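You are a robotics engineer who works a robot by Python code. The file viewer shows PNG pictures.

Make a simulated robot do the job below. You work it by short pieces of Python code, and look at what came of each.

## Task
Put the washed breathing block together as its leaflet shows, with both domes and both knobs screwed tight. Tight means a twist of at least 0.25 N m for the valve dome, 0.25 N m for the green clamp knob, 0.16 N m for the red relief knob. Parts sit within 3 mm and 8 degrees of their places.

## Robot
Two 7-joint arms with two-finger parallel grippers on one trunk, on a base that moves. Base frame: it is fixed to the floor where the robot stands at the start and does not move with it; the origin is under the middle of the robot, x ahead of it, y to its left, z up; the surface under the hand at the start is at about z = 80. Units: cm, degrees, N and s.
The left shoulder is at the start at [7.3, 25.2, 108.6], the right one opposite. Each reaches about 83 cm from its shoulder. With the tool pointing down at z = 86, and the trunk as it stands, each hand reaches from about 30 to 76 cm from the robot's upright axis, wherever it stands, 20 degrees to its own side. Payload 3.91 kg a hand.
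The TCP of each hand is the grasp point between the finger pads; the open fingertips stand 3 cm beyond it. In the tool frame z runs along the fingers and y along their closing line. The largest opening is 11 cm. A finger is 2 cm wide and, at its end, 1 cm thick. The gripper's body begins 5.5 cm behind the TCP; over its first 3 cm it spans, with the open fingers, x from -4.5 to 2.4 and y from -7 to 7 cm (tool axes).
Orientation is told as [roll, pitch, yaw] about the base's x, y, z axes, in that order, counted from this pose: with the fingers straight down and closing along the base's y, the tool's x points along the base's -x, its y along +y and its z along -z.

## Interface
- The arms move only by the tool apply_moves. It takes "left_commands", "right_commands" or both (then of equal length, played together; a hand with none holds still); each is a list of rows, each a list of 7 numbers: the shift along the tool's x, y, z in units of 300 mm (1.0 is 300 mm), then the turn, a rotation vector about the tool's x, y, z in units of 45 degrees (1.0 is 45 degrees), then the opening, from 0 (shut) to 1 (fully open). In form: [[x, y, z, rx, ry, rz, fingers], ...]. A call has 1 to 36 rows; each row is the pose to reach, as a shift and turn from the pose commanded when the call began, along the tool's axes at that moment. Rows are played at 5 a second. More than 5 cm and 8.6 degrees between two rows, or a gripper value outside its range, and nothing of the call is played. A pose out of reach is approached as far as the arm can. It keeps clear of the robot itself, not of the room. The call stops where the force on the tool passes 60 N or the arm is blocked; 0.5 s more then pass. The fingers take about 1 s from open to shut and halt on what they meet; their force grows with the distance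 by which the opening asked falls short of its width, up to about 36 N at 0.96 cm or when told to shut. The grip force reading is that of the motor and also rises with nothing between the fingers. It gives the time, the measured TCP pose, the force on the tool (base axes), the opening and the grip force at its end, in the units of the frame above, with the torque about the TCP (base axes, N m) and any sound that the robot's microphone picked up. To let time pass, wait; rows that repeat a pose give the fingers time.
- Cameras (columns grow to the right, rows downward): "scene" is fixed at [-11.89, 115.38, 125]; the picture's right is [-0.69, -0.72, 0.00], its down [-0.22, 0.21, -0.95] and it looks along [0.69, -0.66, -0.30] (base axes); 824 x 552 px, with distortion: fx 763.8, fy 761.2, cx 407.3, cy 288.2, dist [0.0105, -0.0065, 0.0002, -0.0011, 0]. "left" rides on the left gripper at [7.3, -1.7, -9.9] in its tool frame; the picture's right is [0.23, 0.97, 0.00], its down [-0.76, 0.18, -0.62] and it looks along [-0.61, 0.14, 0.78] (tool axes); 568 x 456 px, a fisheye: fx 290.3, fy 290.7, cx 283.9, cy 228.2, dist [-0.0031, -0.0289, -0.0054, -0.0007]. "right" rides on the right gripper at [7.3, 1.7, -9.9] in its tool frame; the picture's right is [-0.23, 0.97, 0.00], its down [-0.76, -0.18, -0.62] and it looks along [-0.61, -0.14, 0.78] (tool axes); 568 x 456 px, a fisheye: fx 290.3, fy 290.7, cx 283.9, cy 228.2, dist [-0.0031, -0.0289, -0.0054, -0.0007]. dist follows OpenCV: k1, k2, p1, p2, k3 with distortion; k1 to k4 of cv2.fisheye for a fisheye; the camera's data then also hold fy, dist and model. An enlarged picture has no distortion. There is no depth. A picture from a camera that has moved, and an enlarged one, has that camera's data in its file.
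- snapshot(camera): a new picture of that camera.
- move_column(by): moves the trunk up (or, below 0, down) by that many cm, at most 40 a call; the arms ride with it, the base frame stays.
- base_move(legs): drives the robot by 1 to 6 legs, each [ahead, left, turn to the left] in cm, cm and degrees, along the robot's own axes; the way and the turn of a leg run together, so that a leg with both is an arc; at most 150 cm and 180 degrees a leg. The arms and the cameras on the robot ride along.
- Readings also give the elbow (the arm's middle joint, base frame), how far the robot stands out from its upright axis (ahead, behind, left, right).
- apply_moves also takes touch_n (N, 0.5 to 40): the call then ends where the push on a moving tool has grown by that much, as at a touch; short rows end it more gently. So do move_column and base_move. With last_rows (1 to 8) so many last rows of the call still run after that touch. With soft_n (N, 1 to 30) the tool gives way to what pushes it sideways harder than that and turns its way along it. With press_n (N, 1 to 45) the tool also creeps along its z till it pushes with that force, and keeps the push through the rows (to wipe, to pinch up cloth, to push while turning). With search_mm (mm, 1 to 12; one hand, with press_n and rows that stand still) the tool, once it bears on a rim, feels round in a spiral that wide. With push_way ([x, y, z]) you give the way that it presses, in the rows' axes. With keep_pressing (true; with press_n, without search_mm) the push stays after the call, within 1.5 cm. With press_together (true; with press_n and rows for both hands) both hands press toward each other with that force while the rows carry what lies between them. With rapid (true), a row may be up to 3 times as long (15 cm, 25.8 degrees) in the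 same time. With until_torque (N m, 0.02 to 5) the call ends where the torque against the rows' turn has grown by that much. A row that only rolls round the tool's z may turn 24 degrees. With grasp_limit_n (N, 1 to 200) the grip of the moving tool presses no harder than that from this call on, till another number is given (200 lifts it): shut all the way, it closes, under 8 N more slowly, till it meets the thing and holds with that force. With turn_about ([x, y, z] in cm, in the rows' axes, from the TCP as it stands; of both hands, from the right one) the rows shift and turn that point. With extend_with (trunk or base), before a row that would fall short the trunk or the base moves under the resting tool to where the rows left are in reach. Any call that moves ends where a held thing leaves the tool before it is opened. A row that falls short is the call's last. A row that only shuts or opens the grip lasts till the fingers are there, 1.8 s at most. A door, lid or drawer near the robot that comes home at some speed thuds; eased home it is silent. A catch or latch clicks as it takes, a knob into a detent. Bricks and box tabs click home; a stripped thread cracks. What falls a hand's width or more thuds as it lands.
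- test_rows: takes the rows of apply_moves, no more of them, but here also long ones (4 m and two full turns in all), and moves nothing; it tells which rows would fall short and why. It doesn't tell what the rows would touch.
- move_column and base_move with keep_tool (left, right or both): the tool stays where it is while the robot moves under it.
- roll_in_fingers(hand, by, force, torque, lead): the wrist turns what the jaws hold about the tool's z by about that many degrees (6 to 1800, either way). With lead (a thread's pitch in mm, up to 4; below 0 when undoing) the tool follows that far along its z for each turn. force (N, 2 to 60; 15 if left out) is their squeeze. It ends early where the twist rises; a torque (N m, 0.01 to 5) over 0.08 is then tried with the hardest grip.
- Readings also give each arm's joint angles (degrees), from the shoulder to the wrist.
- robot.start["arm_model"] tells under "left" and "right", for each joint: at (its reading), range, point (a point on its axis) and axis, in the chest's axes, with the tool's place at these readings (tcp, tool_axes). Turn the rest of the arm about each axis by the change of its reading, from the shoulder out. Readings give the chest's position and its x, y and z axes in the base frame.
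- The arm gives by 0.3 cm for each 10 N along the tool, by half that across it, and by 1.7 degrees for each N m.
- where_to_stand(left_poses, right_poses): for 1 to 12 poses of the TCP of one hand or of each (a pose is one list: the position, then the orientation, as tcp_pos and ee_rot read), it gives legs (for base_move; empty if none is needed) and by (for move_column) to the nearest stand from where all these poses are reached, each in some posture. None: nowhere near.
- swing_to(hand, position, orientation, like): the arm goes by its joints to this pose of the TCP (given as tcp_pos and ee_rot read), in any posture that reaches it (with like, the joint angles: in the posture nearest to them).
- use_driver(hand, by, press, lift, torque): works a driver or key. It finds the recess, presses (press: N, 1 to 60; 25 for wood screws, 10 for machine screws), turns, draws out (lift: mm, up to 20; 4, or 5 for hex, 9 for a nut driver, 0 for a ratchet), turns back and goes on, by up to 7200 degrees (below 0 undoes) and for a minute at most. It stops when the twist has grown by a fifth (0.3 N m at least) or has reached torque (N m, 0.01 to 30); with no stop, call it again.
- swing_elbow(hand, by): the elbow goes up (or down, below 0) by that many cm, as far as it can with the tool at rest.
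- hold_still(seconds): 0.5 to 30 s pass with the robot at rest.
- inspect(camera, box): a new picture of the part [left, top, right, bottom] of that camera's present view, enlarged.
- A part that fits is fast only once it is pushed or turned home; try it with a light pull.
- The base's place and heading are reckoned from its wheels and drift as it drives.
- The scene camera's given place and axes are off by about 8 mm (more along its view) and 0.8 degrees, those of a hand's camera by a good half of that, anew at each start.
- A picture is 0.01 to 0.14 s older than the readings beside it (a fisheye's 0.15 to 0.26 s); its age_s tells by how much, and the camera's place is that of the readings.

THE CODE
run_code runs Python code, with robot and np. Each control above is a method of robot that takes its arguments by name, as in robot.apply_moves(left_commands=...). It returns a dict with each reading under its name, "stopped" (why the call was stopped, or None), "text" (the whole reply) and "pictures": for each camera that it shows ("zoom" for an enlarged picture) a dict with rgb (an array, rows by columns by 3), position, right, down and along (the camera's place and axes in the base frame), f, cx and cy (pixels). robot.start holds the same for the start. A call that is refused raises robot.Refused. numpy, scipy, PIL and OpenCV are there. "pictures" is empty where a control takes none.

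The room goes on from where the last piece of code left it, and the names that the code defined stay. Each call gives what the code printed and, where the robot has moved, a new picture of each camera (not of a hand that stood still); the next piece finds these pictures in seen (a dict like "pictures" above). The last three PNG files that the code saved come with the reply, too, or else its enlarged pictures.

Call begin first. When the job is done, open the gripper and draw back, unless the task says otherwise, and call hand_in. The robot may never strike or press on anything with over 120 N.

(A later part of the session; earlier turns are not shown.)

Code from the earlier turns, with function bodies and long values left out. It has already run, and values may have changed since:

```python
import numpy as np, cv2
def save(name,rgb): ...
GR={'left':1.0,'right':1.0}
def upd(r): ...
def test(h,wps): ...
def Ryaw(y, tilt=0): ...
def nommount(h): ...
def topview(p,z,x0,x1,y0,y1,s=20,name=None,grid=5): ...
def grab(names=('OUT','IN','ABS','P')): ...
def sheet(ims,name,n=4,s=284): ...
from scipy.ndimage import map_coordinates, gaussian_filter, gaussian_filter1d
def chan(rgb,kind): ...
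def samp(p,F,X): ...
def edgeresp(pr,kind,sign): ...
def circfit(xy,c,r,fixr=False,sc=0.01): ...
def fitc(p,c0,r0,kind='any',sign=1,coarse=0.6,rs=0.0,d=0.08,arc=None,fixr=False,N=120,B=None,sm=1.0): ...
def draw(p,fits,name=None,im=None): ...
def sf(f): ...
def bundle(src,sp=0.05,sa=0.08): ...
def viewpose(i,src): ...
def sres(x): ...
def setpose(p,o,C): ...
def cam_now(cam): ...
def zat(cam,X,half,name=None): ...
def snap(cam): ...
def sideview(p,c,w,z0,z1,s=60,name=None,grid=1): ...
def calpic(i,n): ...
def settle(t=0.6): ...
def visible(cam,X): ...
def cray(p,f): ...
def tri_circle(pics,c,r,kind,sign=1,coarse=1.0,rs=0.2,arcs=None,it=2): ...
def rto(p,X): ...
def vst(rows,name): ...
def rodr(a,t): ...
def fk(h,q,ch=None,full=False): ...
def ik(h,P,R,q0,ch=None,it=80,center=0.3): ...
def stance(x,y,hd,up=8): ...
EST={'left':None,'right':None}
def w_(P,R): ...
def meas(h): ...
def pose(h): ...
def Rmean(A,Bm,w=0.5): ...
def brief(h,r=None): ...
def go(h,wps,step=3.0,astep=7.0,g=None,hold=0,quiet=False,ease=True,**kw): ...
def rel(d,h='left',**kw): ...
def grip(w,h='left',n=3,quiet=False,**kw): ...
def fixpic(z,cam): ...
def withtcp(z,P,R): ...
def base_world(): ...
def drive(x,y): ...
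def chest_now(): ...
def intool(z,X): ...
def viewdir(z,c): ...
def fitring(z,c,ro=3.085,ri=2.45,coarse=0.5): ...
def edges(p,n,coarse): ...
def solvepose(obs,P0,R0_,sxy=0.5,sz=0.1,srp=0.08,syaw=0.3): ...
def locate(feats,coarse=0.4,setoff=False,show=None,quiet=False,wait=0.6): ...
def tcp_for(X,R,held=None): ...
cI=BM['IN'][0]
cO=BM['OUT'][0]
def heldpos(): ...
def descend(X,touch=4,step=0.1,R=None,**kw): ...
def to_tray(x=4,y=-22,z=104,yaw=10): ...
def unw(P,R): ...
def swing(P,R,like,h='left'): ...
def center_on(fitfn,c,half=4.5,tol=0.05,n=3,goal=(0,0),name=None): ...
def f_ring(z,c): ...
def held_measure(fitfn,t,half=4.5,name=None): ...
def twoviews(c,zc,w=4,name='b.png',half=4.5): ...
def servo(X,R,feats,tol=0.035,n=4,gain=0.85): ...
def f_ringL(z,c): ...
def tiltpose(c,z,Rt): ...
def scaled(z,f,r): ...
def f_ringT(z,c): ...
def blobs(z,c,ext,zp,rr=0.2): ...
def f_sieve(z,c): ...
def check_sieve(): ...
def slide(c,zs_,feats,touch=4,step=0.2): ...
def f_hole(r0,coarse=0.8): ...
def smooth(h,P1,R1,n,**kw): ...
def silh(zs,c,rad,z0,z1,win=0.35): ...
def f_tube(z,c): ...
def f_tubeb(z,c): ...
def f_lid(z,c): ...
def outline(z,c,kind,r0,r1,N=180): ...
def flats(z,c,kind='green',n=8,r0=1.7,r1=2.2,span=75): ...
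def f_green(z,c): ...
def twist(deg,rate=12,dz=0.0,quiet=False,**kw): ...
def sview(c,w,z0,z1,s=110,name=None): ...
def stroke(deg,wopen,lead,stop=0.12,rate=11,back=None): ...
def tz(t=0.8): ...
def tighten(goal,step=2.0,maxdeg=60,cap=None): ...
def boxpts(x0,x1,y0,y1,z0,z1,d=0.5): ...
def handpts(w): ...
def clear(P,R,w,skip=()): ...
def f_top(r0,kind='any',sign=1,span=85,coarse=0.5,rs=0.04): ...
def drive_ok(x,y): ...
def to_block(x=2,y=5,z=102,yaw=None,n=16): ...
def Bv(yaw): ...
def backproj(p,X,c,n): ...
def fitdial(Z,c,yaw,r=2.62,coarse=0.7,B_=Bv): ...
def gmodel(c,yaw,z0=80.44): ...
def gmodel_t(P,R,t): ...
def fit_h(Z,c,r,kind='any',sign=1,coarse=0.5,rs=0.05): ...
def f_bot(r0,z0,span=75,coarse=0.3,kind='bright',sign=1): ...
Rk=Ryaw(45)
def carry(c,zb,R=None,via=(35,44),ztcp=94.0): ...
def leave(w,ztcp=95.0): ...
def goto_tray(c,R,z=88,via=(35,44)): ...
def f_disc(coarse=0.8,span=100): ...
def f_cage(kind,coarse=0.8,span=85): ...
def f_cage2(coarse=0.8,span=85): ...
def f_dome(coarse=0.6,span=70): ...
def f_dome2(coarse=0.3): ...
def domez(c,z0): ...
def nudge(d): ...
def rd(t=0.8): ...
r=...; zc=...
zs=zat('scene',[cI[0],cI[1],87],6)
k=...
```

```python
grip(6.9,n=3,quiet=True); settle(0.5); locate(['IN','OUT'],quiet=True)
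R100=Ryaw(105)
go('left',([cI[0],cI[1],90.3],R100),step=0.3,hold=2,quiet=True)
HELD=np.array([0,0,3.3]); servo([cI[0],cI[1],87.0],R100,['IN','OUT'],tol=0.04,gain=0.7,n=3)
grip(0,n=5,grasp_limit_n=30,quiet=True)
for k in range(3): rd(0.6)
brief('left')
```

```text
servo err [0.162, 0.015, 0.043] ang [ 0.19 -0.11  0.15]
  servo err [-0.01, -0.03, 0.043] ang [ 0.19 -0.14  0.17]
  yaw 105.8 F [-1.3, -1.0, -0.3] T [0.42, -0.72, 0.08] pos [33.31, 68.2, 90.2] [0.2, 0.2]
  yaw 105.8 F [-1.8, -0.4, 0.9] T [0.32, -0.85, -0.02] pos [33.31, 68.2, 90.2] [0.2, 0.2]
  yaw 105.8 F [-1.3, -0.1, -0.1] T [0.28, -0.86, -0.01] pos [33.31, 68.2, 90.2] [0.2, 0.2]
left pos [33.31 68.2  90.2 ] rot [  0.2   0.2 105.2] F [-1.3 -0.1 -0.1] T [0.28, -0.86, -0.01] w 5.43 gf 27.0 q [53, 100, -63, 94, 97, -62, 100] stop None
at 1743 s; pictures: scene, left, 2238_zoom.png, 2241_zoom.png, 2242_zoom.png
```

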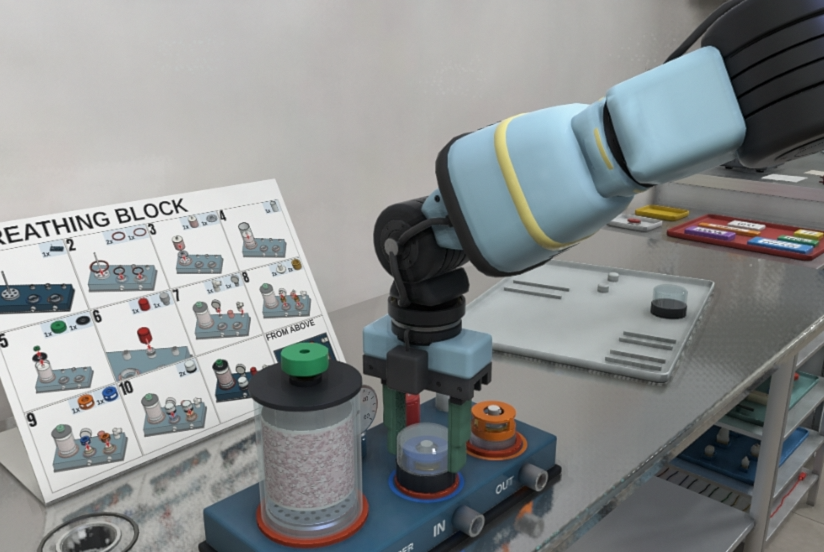

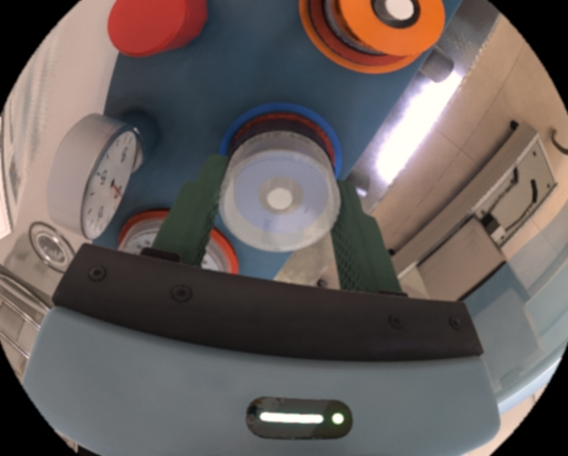

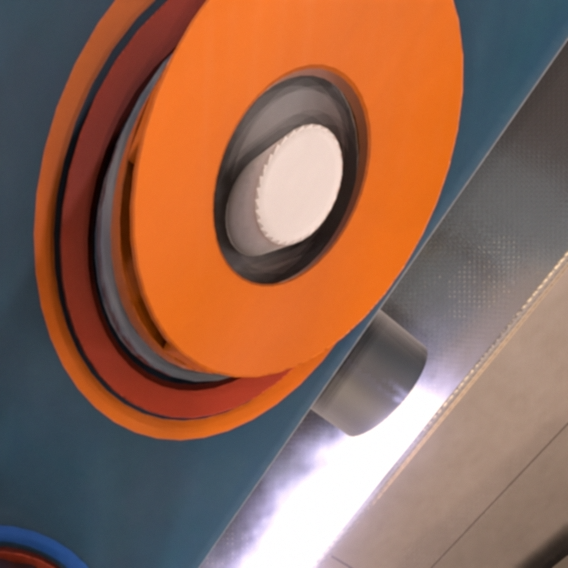

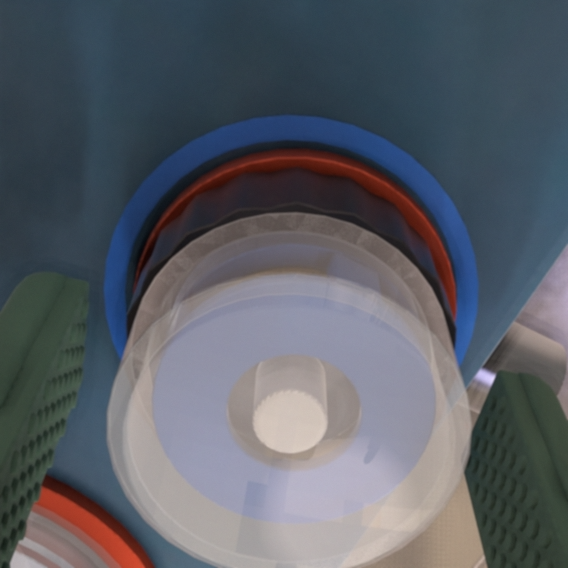

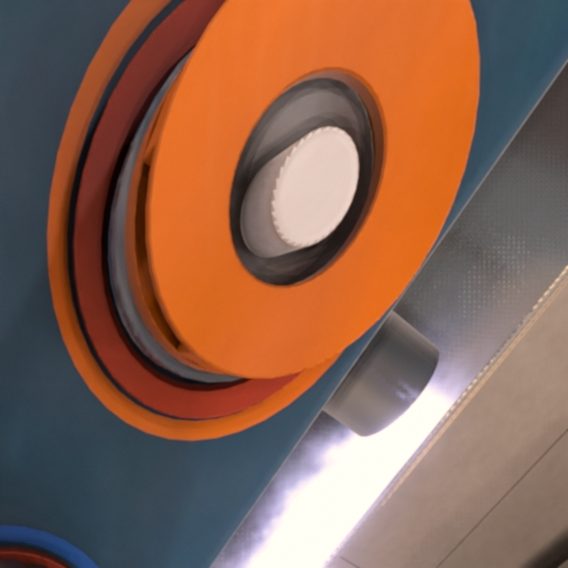

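```python
for F in (8,12,16):
    grip(6.6,n=3,quiet=True); grip(0,n=6,grasp_limit_n=F,quiet=True); print('limit',F)
    for k in range(2): r=rd(0.5)
    print('   w',r['left_gripper_width'])
print(r['text'])
```

```text
limit 8
  yaw 105.8 F [-0.9, -0.4, 1.7] T [-0.14, 0.18, -0.06] pos [33.31, 68.2, 90.2] [0.1, 0.2]
  yaw 105.8 F [-0.7, 0.9, 0.4] T [-0.14, 0.16, -0.06] pos [33.31, 68.2, 90.2] [0.1, 0.2]
   w 5.46
limit 12
  yaw 105.7 F [0.2, -0.4, 0.3] T [0.15, -0.16, 0.05] pos [33.31, 68.2, 90.21] [0.1, 0.2]
  yaw 105.7 F [-0.1, -1.2, 0.7] T [0.19, -0.26, 0.05] pos [33.31, 68.2, 90.21] [0.1, 0.2]
   w 5.48
limit 16
  yaw 105.7 F [1.0, 0.3, -0.2] T [-0.11, -0.07, -0.02] pos [33.31, 68.21, 90.21] [0.1, 0.2]
  yaw 105.7 F [-0.1, 0.2, -0.1] T [0.13, -0.4, 0.05] pos [33.31, 68.21, 90.21] [0.1, 0.2]
   w 5.46
clock: 1755.1
left_tcp_pos: [32.45, 68.0, 90.21]
left_ee_rot: [0.1, 0.2, 105.7]
left_wrist_force: [-0.1, 0.2, -0.1]
left_mean force: [-0.52, 0.15, 0.43]
left_ft_torque: [0.13, -0.4, 0.05]
left_gripper_width: 5.46
left_grip_force: 13.6
left_joint angles: [53.2, 99.6, -62.9, 94.1, 97.0, -61.6, 100.4]
left_elbow: [5.67, 62.33, 123.49]
right_tcp_pos: [38.15, -37.97, 122.14]
right_ee_rot: [-0.1, 0.4, -39.6]
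right_wrist_force: [0.4, 0.0, 0.5]
right_mean force: [-0.25, 0.36, -0.02]
right_ft_torque: [0.0, -0.01, 0.05]
right_gripper_width: 11.02
right_grip_force: 0.1
right_joint angles: [144.9, 76.2, -93.5, 110.1, 110.6, -116.3, 78.3]
right_elbow: [15.5, -53.05, 126.31]
trunk travel left (down, up): [-46.0, 5.4]
robot x, y, heading: [1.8, 4.17, 0.4]
stands out: [41.5, 28.0, 68.9, 63.5]
chest position: [4.36, 4.11, 121.08]
chest axes: [[0.9459, 0.0025, -0.3245], [-0.0027, 1.0, 0.0], [0.3245, 0.0009, 0.9459]]
at 1755 s; pictures: scene
```

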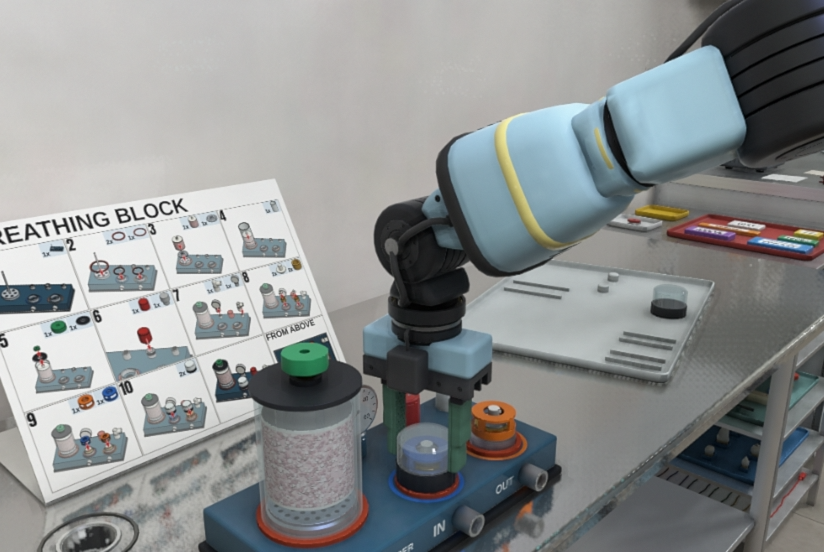

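```python
def ribs(c,zb):
    zs=zat('scene',[c[0],c[1],86.5],5); d=np.array(c[:2])-zs['position'][:2]; a0=np.arctan2(-d[1],-d[0])
    F=gaussian_filter(zs['rgb'].astype(np.float32),(0.8,0.8,0)); an=np.arange(-48,24.01,0.25)
    zz=np.linspace(zb-0.25,zb+0.25,51); Z,A=np.meshgrid(zz,a0+np.radians(an),indexing='ij')
    S=samp(zs,F,np.stack([c[0]+2.9*np.cos(A),c[1]+2.9*np.sin(A),Z],-1)); red=S[...,0]-S[...,2]
    h=np.clip(red/np.percentile(red,85),0,1).sum(0); h=h-np.polyval(np.polyfit(an,h,3),an)
    return an,h,zs
def phase(an,h,n):
    q=np.sum(h*np.hanning(len(h))*np.exp(-1j*n*np.radians(an))); return -np.degrees(np.angle(q))/n,abs(q)
an,h,zs=ribs(cI,85.42); print([(n,round(phase(an,h,n)[1])) for n in range(12,32,2)])
sideview(zs,cI,3.3,83,87,s=150,name='a.png')
print([round(phase(*ribs(cI,85.42)[:2],24)[0],2) for k in range(3)])
```

```text
[(12, 11), (14, 47), (16, 97), (18, 140), (20, 156), (22, 140), (24, 99), (26, 52), (28, 17), (30, 4)]
[np.float64(4.75), np.float64(4.77), np.float64(4.76)]
at 1755 s; pictures: a.png
```

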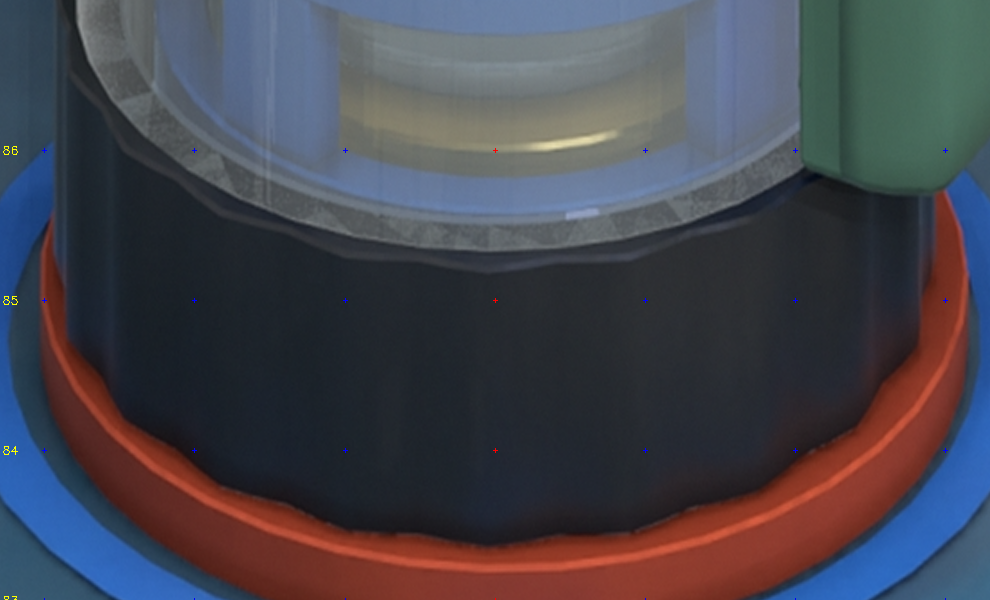

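```python
def probe(c,steps,step=0.5,stopT=0.5,zb=85.42):
    r=settle(0.5); y0=r['left_ee_rot'][2]; p0=phase(*ribs(c,zb)[:2],20)[0]; print('start',y0,r['left_ft_torque'],round(p0,2)); tot=0
    for k in range(steps):
        r=upd(robot.apply_moves(left_commands=[[0,0,0,0,0,step/45,GR['left']]]*3)); EST['left']=None; tot+=step
        p=phase(*ribs(c,zb)[:2],20)[0]; dp=(p0-p+9)%18-9
        print('cmd %.1f hand %.1f dome %.2f  T'%(tot,y0-r['left_ee_rot'][2],dp),r['left_ft_torque'],'heard' in r['text'])
        if 'heard' in r['text'] or r['stopped']: print(r['text'][:300]); break
        if r['left_ft_torque'][2]>stopT: break
grip(0,n=4,grasp_limit_n=200,quiet=True)
probe(cI,10,0.5,0.55)
```

```text
start 105.7 [0.24, -1.07, -0.02] 8.35
cmd 0.5 hand 0.2 dome 0.06  T [0.05, -0.88, 0.17] False
cmd 1.0 hand 0.3 dome 0.20  T [-0.32, 0.61, 0.32] False
cmd 1.5 hand 0.6 dome 0.52  T [0.23, -0.16, 0.55] False
cmd 2.0 hand 1.3 dome 1.25  T [0.45, -0.85, 0.5] False
cmd 2.5 hand 1.5 dome 1.57  T [-0.27, 0.21, 0.41] False
cmd 3.0 hand 2.5 dome 2.37  T [-0.28, -0.09, 0.34] False
cmd 3.5 hand 2.9 dome 2.67  T [0.21, -0.91, 0.51] False
cmd 4.0 hand 3.2 dome 2.95  T [0.46, -0.77, 0.6] False
at 1763 s; pictures: scene, left, 2279_zoom.png, 2281_zoom.png, 2283_zoom.png
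```

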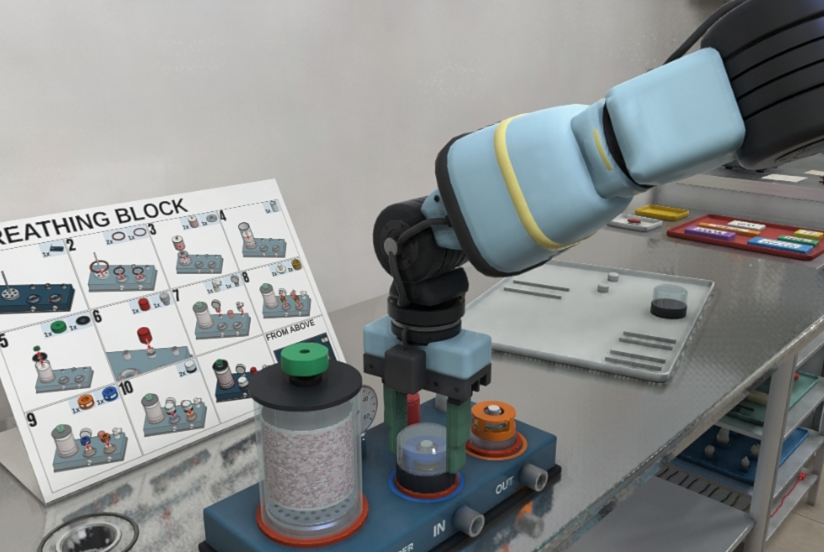

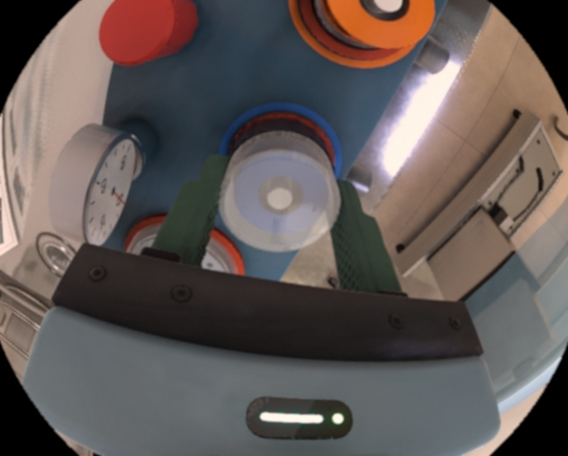

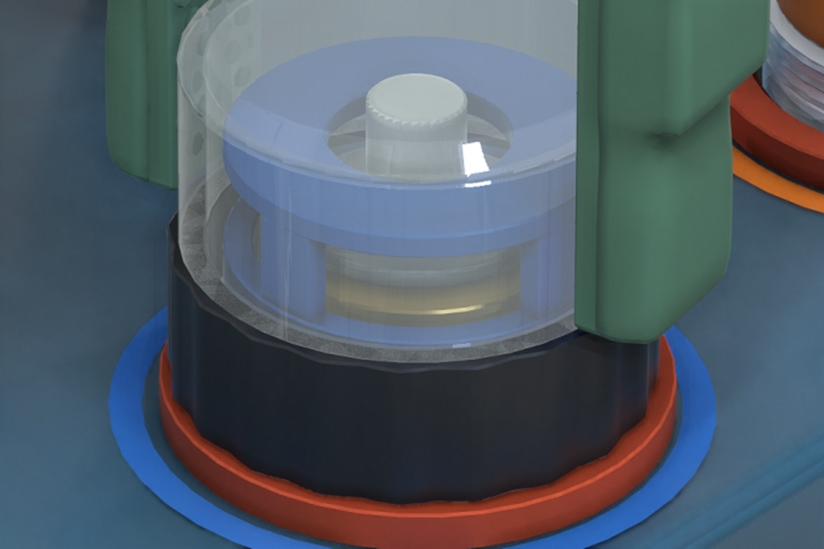

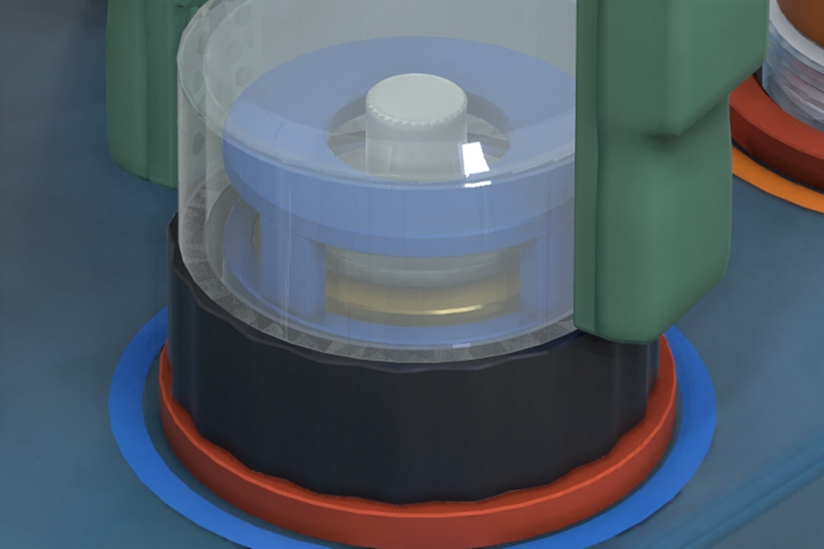

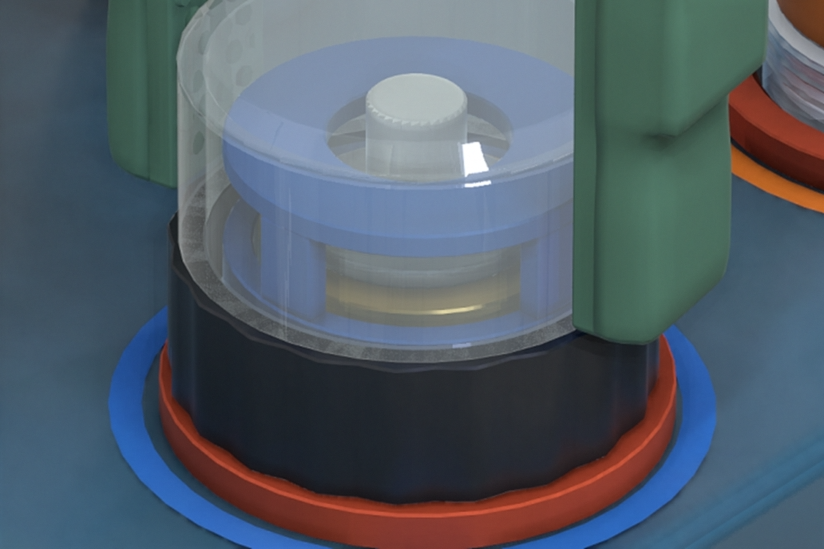

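```python
grip(6.9,n=4,quiet=True); settle(0.5); print('rib phase',phase(*ribs(cI,85.42)[:2],20))
P,R=pose('left')
go('left',[(P+[0,0,3],R),([P[0],P[1],96],R)],step=1.2,quiet=True)
go('left',([33.5,58,97],Ryaw(70)),quiet=True)
settle(0.5); phI=phase(*ribs(cI,85.42)[:2],20)[0]; print('rib phase',phI,'collar top',domez(cI,87.05))
goto_tray([45.8,-3.6],Rk,z=90)
c,t=center_on(f_dome(0.8),[45.8,-3.6,84.42],half=5,n=2,name='a.png')
z=zat('left',[c[0],c[1],81],9)
im=topview(z,81.2,37,54,-12,4,s=40,grid=1); R=Rk
for s in(1,-1):
    pts=[np.array([c[0],c[1],0])+R@np.array([x,s*y,0]) for x,y in((-1,3.45),(1,3.45),(1,4.5),(-1,4.5))]
    cv2.polylines(im,[np.array([[(4-p[1])*40,(54-p[0])*40] for p in pts],np.int32)],True,(255,0,0),1)
save('b.png',im)
```

```text
rib phase (np.float64(5.237756213185973), np.float64(151.28975310932887))
rib phase 5.198102066779371 collar top 87.075
   collar foot [0.15, 0.327, 9.629]
  part at [45.38 -3.41 84.42] in tool [0.123, 0.426, 5.648] [(np.float64(2.754), np.float64(0.67)), (np.float64(2.93), np.float64(0.72))]
   collar foot [0.058, -0.099, 9.607]
  part at [45.45 -3.45 84.42] in tool [0.03, -0.0, 5.627] [(np.float64(2.746), np.float64(0.63)), (np.float64(2.93), np.float64(0.72))]
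at 1778 s; pictures: scene, left, a.png, b.png
```

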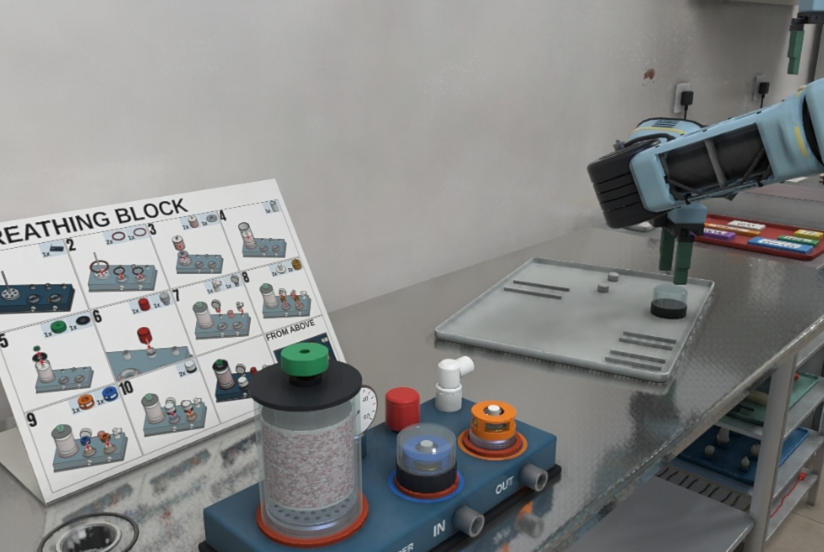

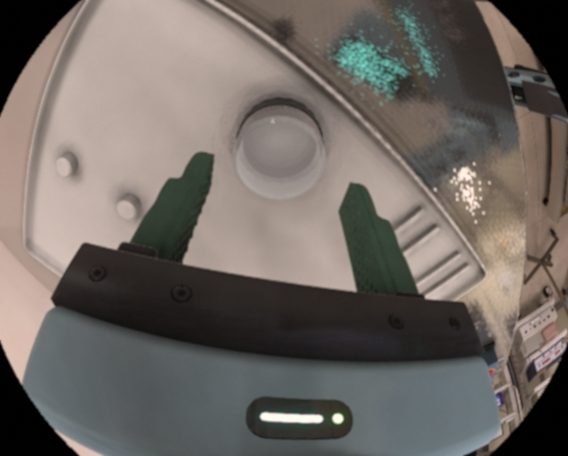

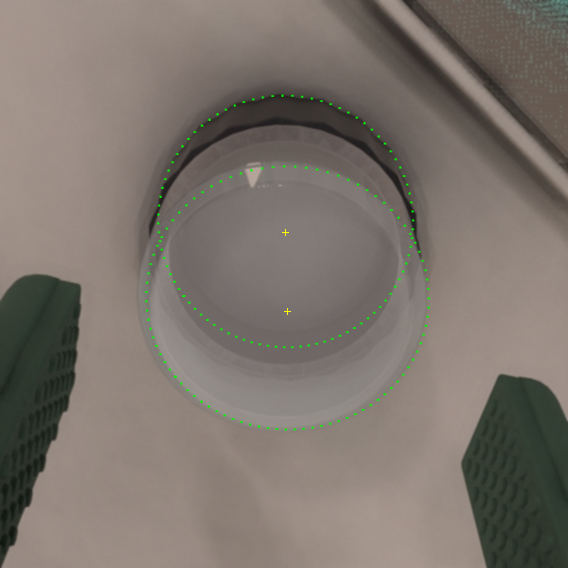

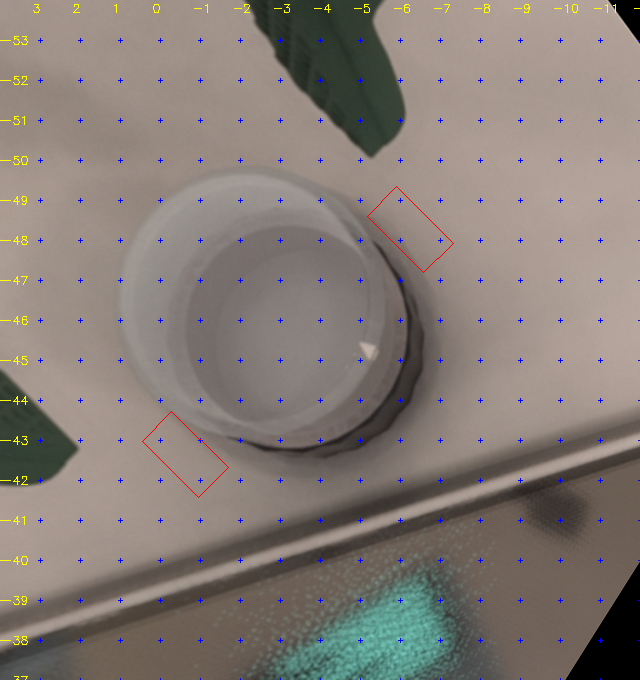

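```python
P,R=pose('left')
go('left',([P[0]+0.03,P[1]-0.07,83.82],Rk),step=0.4,touch_n=2.0,ease=False)
c,t=center_on(f_dome2(),[c[0],c[1],82.0],half=4.5,n=3,tol=0.07,goal=(-0.06,0))
grip(0,n=5,grasp_limit_n=8,quiet=True); grip(0,n=3,grasp_limit_n=200); settle(0.5)
P,R=pose('left'); zt=P[2]-82.0
go('left',(P+[0,0,1.5],R),step=0.3,quiet=True); r=settle(0.6); print(r['left_wrist_force'],r['left_gripper_width'])
tt=held_measure(f_dome2(),[0,0,zt],half=4.5,name='b.png')
HELD=np.array([tt[0]+0.06,tt[1],zt+1.58])
carry(cO,89.5,Rk,ztcp=96)
servo([cO[0],cO[1],89.5],Rk,['IN','OUT'],tol=0.04,gain=0.7,n=3)
tt=held_measure(f_dome2(),[0,0,zt],half=4.5)
zs=zat('scene',[*cO[:2],90],7.5); b=heldpos()
silh(zs,cO,2.93,89.8,90.8,win=0.25); silh(zs,cO,2.8,91.5,92.2,win=0.15); silh(zs,cO,2.8,92.6,93.3,win=0.15); silh(zs,cO,2.42,85.6,86.0,win=0.2); silh(zs,cO,2.3,86.5,86.9,win=0.2)
print(b,cO,HELD)
sideview(zs,cO,4,84,95,s=80,name='a.png')
```

```text
left pos [45.33 -3.54 83.86] rot [-0.2  0.  44.8] F [ 0.5 -0.2  0.5] T [0.01, -0.06, 0.02] w 6.91 gf 0.2 q [81, -1, -86, 77, 62, -88, 122] stop None
   collar foot [-0.045, -0.131, 3.381]
  part at [45.58 -3.48 82.  ] in tool [-0.181, -0.1, 1.822] [(np.float64(2.854), np.float64(1.0)), (np.float64(2.93), np.float64(0.58))]
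   collar foot [0.08, 0.035, 3.288]
  part at [45.45 -3.49 82.  ] in tool [-0.025, 0.061, 1.729] [(np.float64(2.832), np.float64(1.0)), (np.float64(2.93), np.float64(0.69))]
   collar foot [-0.032, 0.024, 3.347]
  part at [45.55 -3.47 82.  ] in tool [-0.162, 0.061, 1.787] [(np.float64(2.848), np.float64(1.0)), (np.float64(2.93), np.float64(0.69))]
left pos [45.51 -3.58 83.82] rot [ 0.3  0.  45.4] F [-0.1 -0.7 -0.2] T [-0.02, -0.01, -0.02] w 5.72 gf 34.2 q [81, -2, -85, 76, 62, -88, 122] stop None
[0.0, -0.8, -1.5] 5.72
   collar foot [-0.051, -0.005, 3.347]
  held [-0.169, 0.019, 1.787] [(2.85, 1.0), (2.93, 0.64)]
loc [('IN', np.float64(0.36)), ('OUT', np.float64(0.62))] corr [-0.01  0.14  0.01 -0.04  0.01  0.11] rms 0.004 P [33.766, 57.988, 95.796] rot [-0.04  0.14 45.09]
left pos [33.32 57.73 92.75] rot [ 0.   0.2 44.9] F [ 0.5  0.4 -0.5] T [-0.02, 0.03, -0.01] w 5.68 gf 33.1 q [74, 100, -74, 115, 88, -70, 62] stop None
  servo err [0.09, 0.014, -0.022] ang [ 0.12 -0.07 -0.09]
  servo err [-0.063, 0.002, -0.032] ang [ 0.2  -0.11 -0.07]
  servo err [0.092, -0.003, -0.014] ang [ 0.17 -0.14 -0.08]
   collar foot [0.013, -0.041, 3.346]
  held [-0.069, -0.005, 1.786] [(2.814, 1.0), (2.93, 0.53)]
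  silhouette z 89.8-90.8: offset 0.152 radius 2.935  right dir [-0.78 -0.62]
  silhouette z 91.5-92.2: offset 0.145 radius 2.797  right dir [-0.78 -0.62]
  silhouette z 92.6-93.3: offset 0.133 radius 2.802  right dir [-0.78 -0.62]
  silhouette z 85.6-86.0: offset 0.003 radius 2.426  right dir [-0.78 -0.62]
  silhouette z 86.5-86.9: offset 0.030 radius 2.310  right dir [-0.78 -0.62]
[33.53 57.87 89.51] [33.62 57.87 84.83] [-0.11  0.02  3.37]
at 1809 s; pictures: scene, left, b.png, a.png
```

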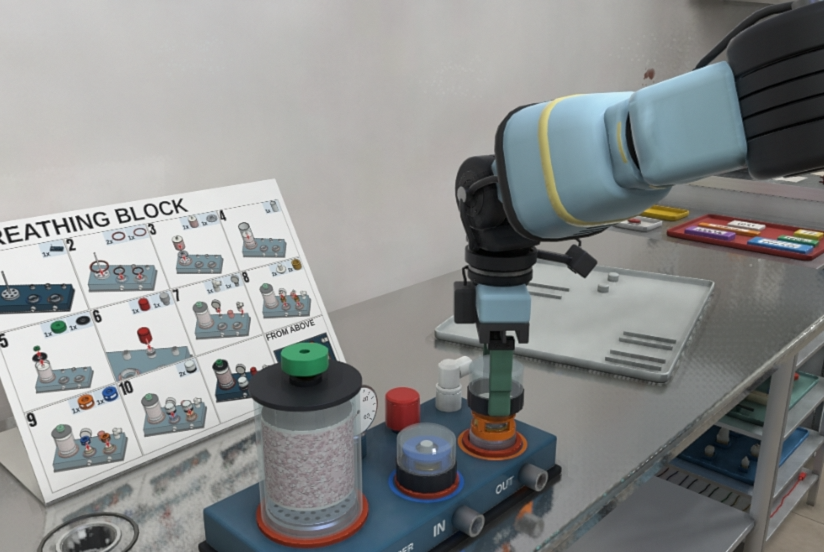

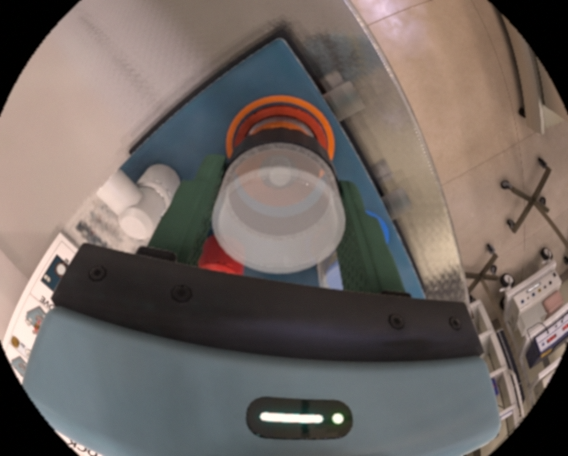

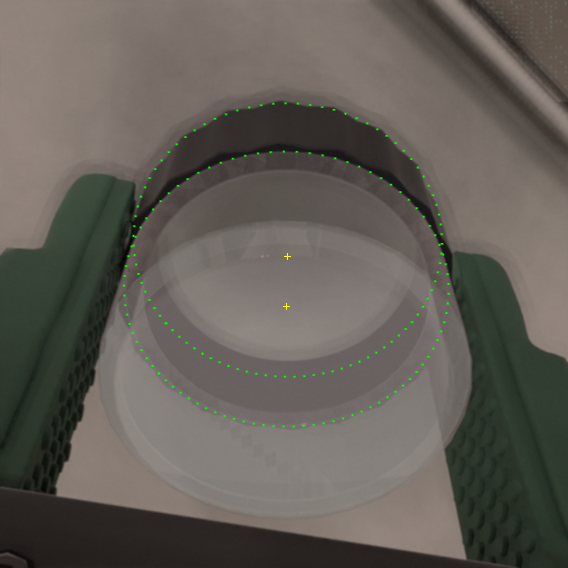

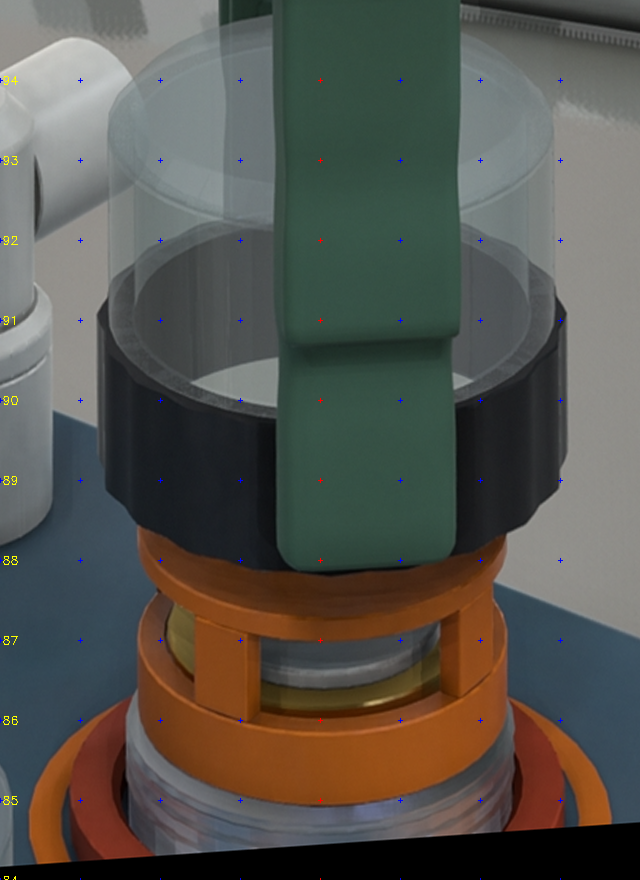

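```python
HELD=np.array([-0.03,0.0,3.35]); Rw=Ryaw(130)
for y in (130,90,45,0,-50): print(y,clear([*cO[:2],88.6],Ryaw(y),6.9,skip=('OUT',)))
smooth('left',tcp_for([*cO[:2],89.3],Rw),Rw,16,quiet=True)
servo([cO[0],cO[1],89.3],Rw,['IN','OUT'],tol=0.05,gain=0.6,n=3)
descend([cO[0],cO[1],87.0],touch=2.5,step=0.1)
servo([cO[0],cO[1],87.0],Rw,['IN','OUT'],tol=0.045,gain=0.5,n=3)
twoviews(cO,87.5,4,'a.png',half=4.5)
```

```text
130 {'absorber': 10.5, 'knob': 13.3, 'p2': 2.9, 'gauge': 5.1, 'elbow': 5.2, 'spout': 6.9, 'IN': 4.1}
90 {'absorber': 12.1, 'knob': 14.9, 'p2': 3.3, 'gauge': 7.1, 'elbow': 2.7, 'spout': 4.3, 'IN': 5.6}
45 {'absorber': 11.4, 'knob': 14.2, 'p2': 5.9, 'gauge': 7.2, 'elbow': 3.0, 'spout': 3.9, 'IN': 3.5}
0 {'absorber': 10.1, 'knob': 12.9, 'p2': 5.7, 'gauge': 5.5, 'elbow': 4.6, 'spout': 5.5, 'IN': 2.3}
-50 {'absorber': 10.5, 'knob': 13.3, 'p2': 2.9, 'gauge': 5.1, 'elbow': 4.6, 'spout': 5.5, 'IN': 4.1}
  servo err [-0.003, 0.035, 0.047] ang [0.17 0.16 0.12]
left pos [33.56 57.86 90.36] rot [  0.    0.3 129.8] F [ 0.1 -0.6  0. ] T [0.01, 0.01, 0.02] w 5.68 gf 32.6 q [76, 99, -80, 114, 85, -67, 146] stop None
  held bottom at [33.62 57.87 87.  ]
  servo err [0.022, -0.064, -0.034] ang [0.12 0.16 0.11]
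  servo err [-0.06, 0.005, -0.036] ang [0.14 0.15 0.12]
  servo err [-0.053, 0.001, -0.029] ang [0.12 0.2  0.12]
at 1821 s; pictures: scene, left, a.png
```

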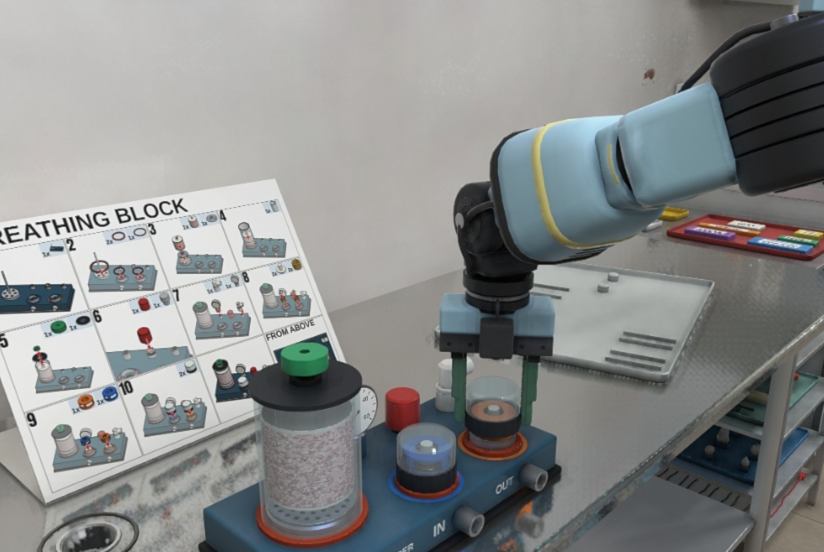

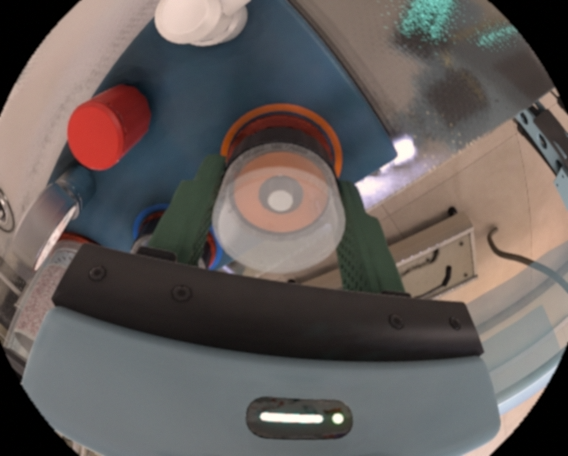

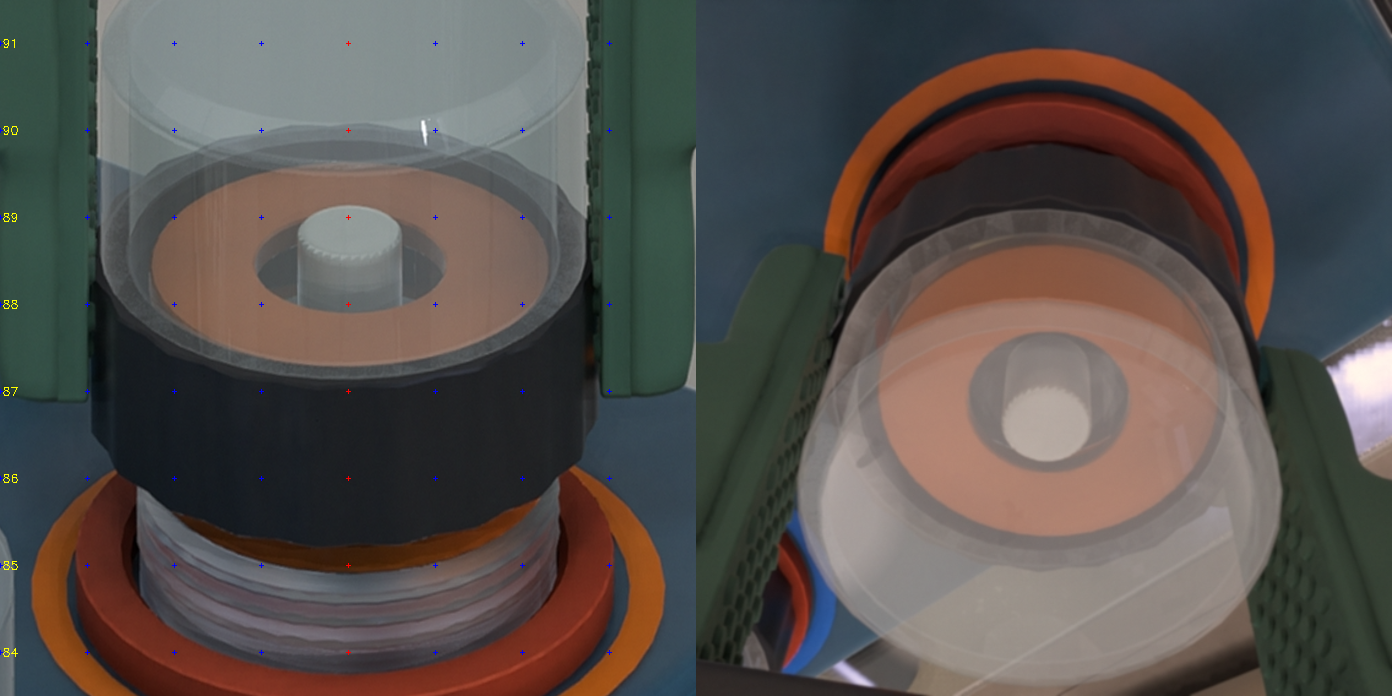

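```python
r=descend([cO[0],cO[1],85.4],touch=3,step=0.05); r=settle(0.6); brief('left')
locate(['IN','OUT']); hb=heldpos(); print(hb); zc=domez(cO,87.8); print('collar top',zc)
a=sview(cO,4,83.5,91.5,s=80)
if 86.0<hb[2]<86.3 and np.hypot(*(hb-cO)[:2])<0.09:
    r=twist(170,rate=7,press_n=3,until_torque=0.15,turn_about=[-0.03,0,0])
    rd(); print('collar top',domez(cO,87.7))
    b_=sview(cO,4,83.5,91.5,s=80); vst([[a,b_]],'a.png')
else: save('a.png',a)
```

```text
left pos [33.61 57.7  89.61] rot [  0.    0.3 129.8] F [ 0.6 -1.  -0.5] T [0.0, 0.01, 0.01] w 5.68 gf 32.8 q [75, 98, -80, 113, 85, -66, 147] stop stopped in row 17 (left hand): the force on the tool changed by as much as was asked; the commanded pose now lies on the row's line, as far along as the tool got
   >> stopped in row 17 (left hand): the force on the tool changed by as much as was asked; the commanded pose now lies on the row's line, as far along as the tool got
  held bottom at [33.61 57.71 86.26]
left pos [33.61 57.7  89.61] rot [  0.    0.3 129.8] F [ 2.4 -2.4 -1.1] T [-0.01, 0.04, 0.0] w 5.68 gf 32.7 q [75, 98, -80, 113, 85, -66, 147] stop None
loc [('IN', np.float64(0.42)), ('OUT', np.float64(0.49))] corr [ 0.06  0.11  0.   -0.03  0.   -0.  ] rms 0.003 P [33.607, 57.851, 89.581] rot [ -0.05   0.25 129.88]
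[33.6  57.87 86.23]
collar top 87.805
left pos [33.55 57.86 89.47] rot [ -0.1   0.  -40.1] F [ 1.7 -2.6  1.9] T [0.0, 0.01, 0.04] w 5.68 gf 33.2 q [66, 98, -72, 113, 85, -64, -23] stop None
  yaw -39.5 F [2.0, -2.3, 2.0] T [0.02, 0.0, 0.02] pos [33.55, 57.86, 89.47] [-0.1, 0.0]
collar top 87.685
at 1832 s; pictures: scene, left, a.png
```

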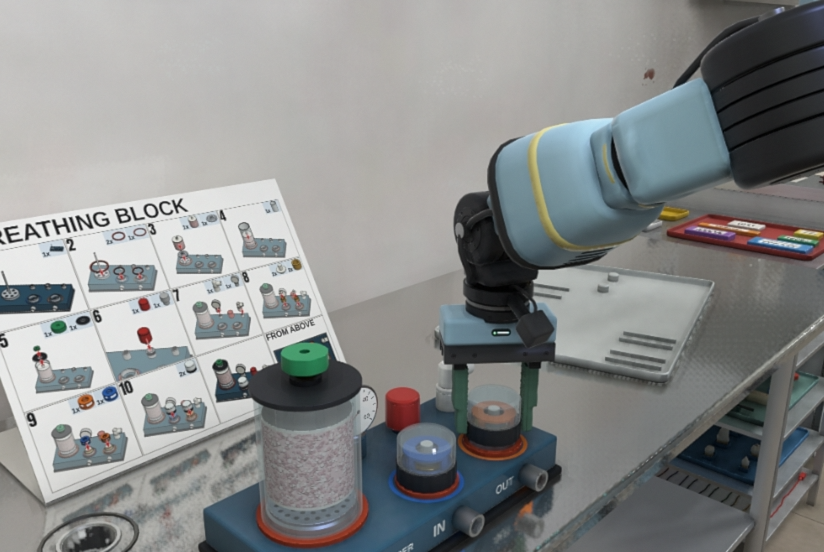

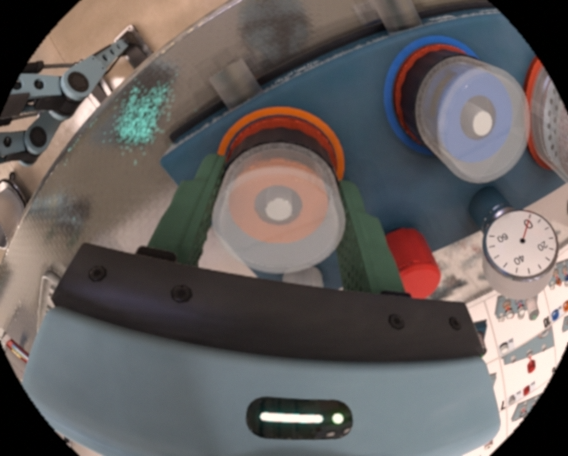

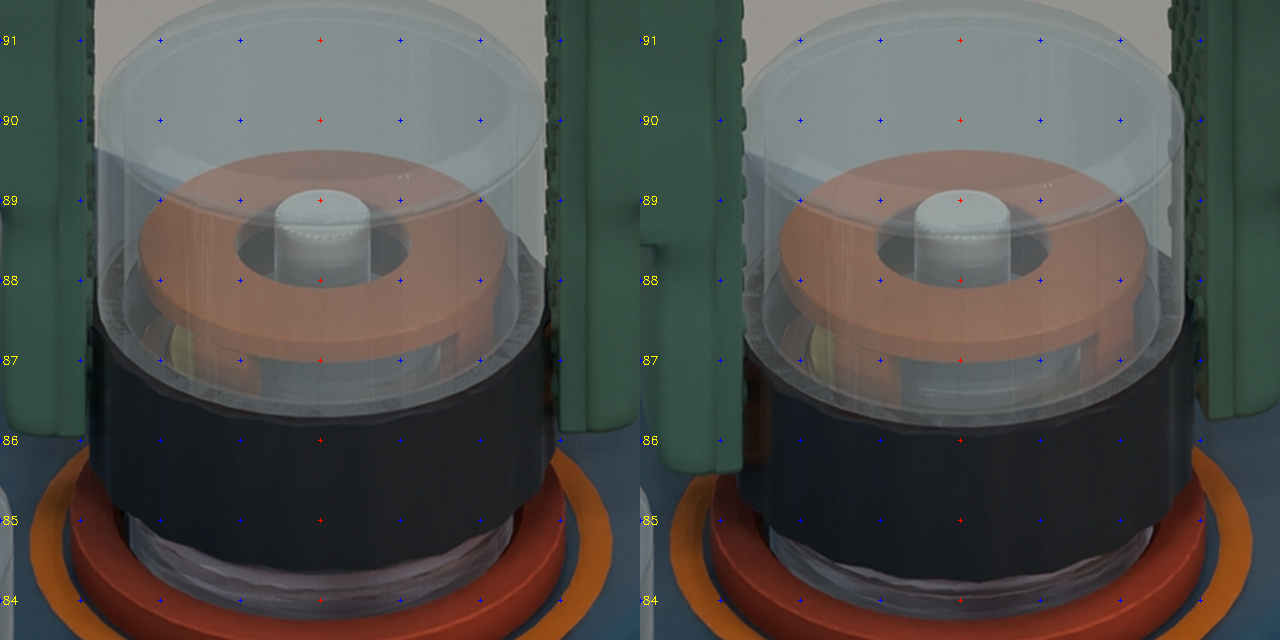

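```python
grip(6.9,n=3,quiet=True,grasp_limit_n=20); nudge([0.04,-0.03,0.1]); zc=87.685
for k in range(6):
    r=stroke(170,6.9,0.25,stop=0.13,rate=8 if k<4 else 5); zc=domez(cO,zc-0.1); print('collar top',zc)
    if r['stopped']: break
rd()
twoviews(cO,87.0,4,'a.png',half=4.5)
```

```text
gripped F [0.4, -0.7, -0.1] T [0.0, -0.02, 0.01] w 5.83
left pos [33.68 57.77 89.26] rot [ -0.1  -0.3 -40.5] F [ 2.5 -1.9 -0.1] T [-0.13, 0.16, 0.07] w 5.83 gf 17.5 q [64, 99, -70, 113, 86, -63, -23] stop None
collar top 87.57
 gripped F [0.0, -0.1, 0.1] T [-0.02, -0.02, 0.0] w 5.74
left pos [33.54 57.8  89.24] rot [ -0.1  -0.4 -40.3] F [ 1.9 -2.9  1.6] T [0.0, 0.01, 0.06] w 5.74 gf 17.3 q [62, 99, -68, 113, 86, -63, -23] stop None
collar top 87.45
 gripped F [-0.4, 0.2, -0.5] T [-0.05, -0.04, 0.02] w 5.81
left pos [33.57 57.78 89.08] rot [ -0.1  -0.3 -40.3] F [ 3.2 -1.7 -0.4] T [-0.05, 0.04, 0.04] w 5.81 gf 17.7 q [62, 98, -70, 113, 86, -63, -23] stop None
collar top 87.335
 gripped F [0.1, -0.1, 0.4] T [0.02, 0.03, -0.03] w 5.77
left pos [33.48 57.75 88.9 ] rot [ -0.1  -0.2 -40.5] F [ 2.  -1.6 -0.1] T [-0.11, -0.1, 0.06] w 5.75 gf 20.4 q [67, 98, -74, 113, 85, -64, -23] stop None
collar top 87.215
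 gripped F [0.2, -0.9, -0.4] T [0.11, -0.1, -0.02] w 5.77
left pos [33.53 57.85 88.82] rot [  0.    0.  -40.3] F [ 0.4 -0.6  0.9] T [0.26, -0.09, 0.06] w 5.77 gf 17.3 q [60, 98, -68, 113, 85, -63, -23] stop None
collar top 87.095
 gripped F [0.1, -1.1, 1.3] T [0.18, -0.11, -0.01] w 5.78
left pos [33.56 57.9  88.74] rot [-0.1  0.1 83.4] F [0.2 0.  1.9] T [0.07, 0.12, -0.11] w 5.78 gf 20.7 q [63, 98, -70, 113, 85, -63, 101] stop stopped in row 10 (left hand): the torque grew by the amount asked; the commanded pose is now the measured one
   >> stopped in row 10 (left hand): the torque grew by the amount asked; the commanded pose is now the measured one
collar top 87.07
  yaw 84.2 F [1.8, 0.5, -0.8] T [0.0, 0.12, -0.04] pos [33.56, 57.9, 88.74] [-0.1, 0.1]
at 1897 s; pictures: scene, left, a.png
```

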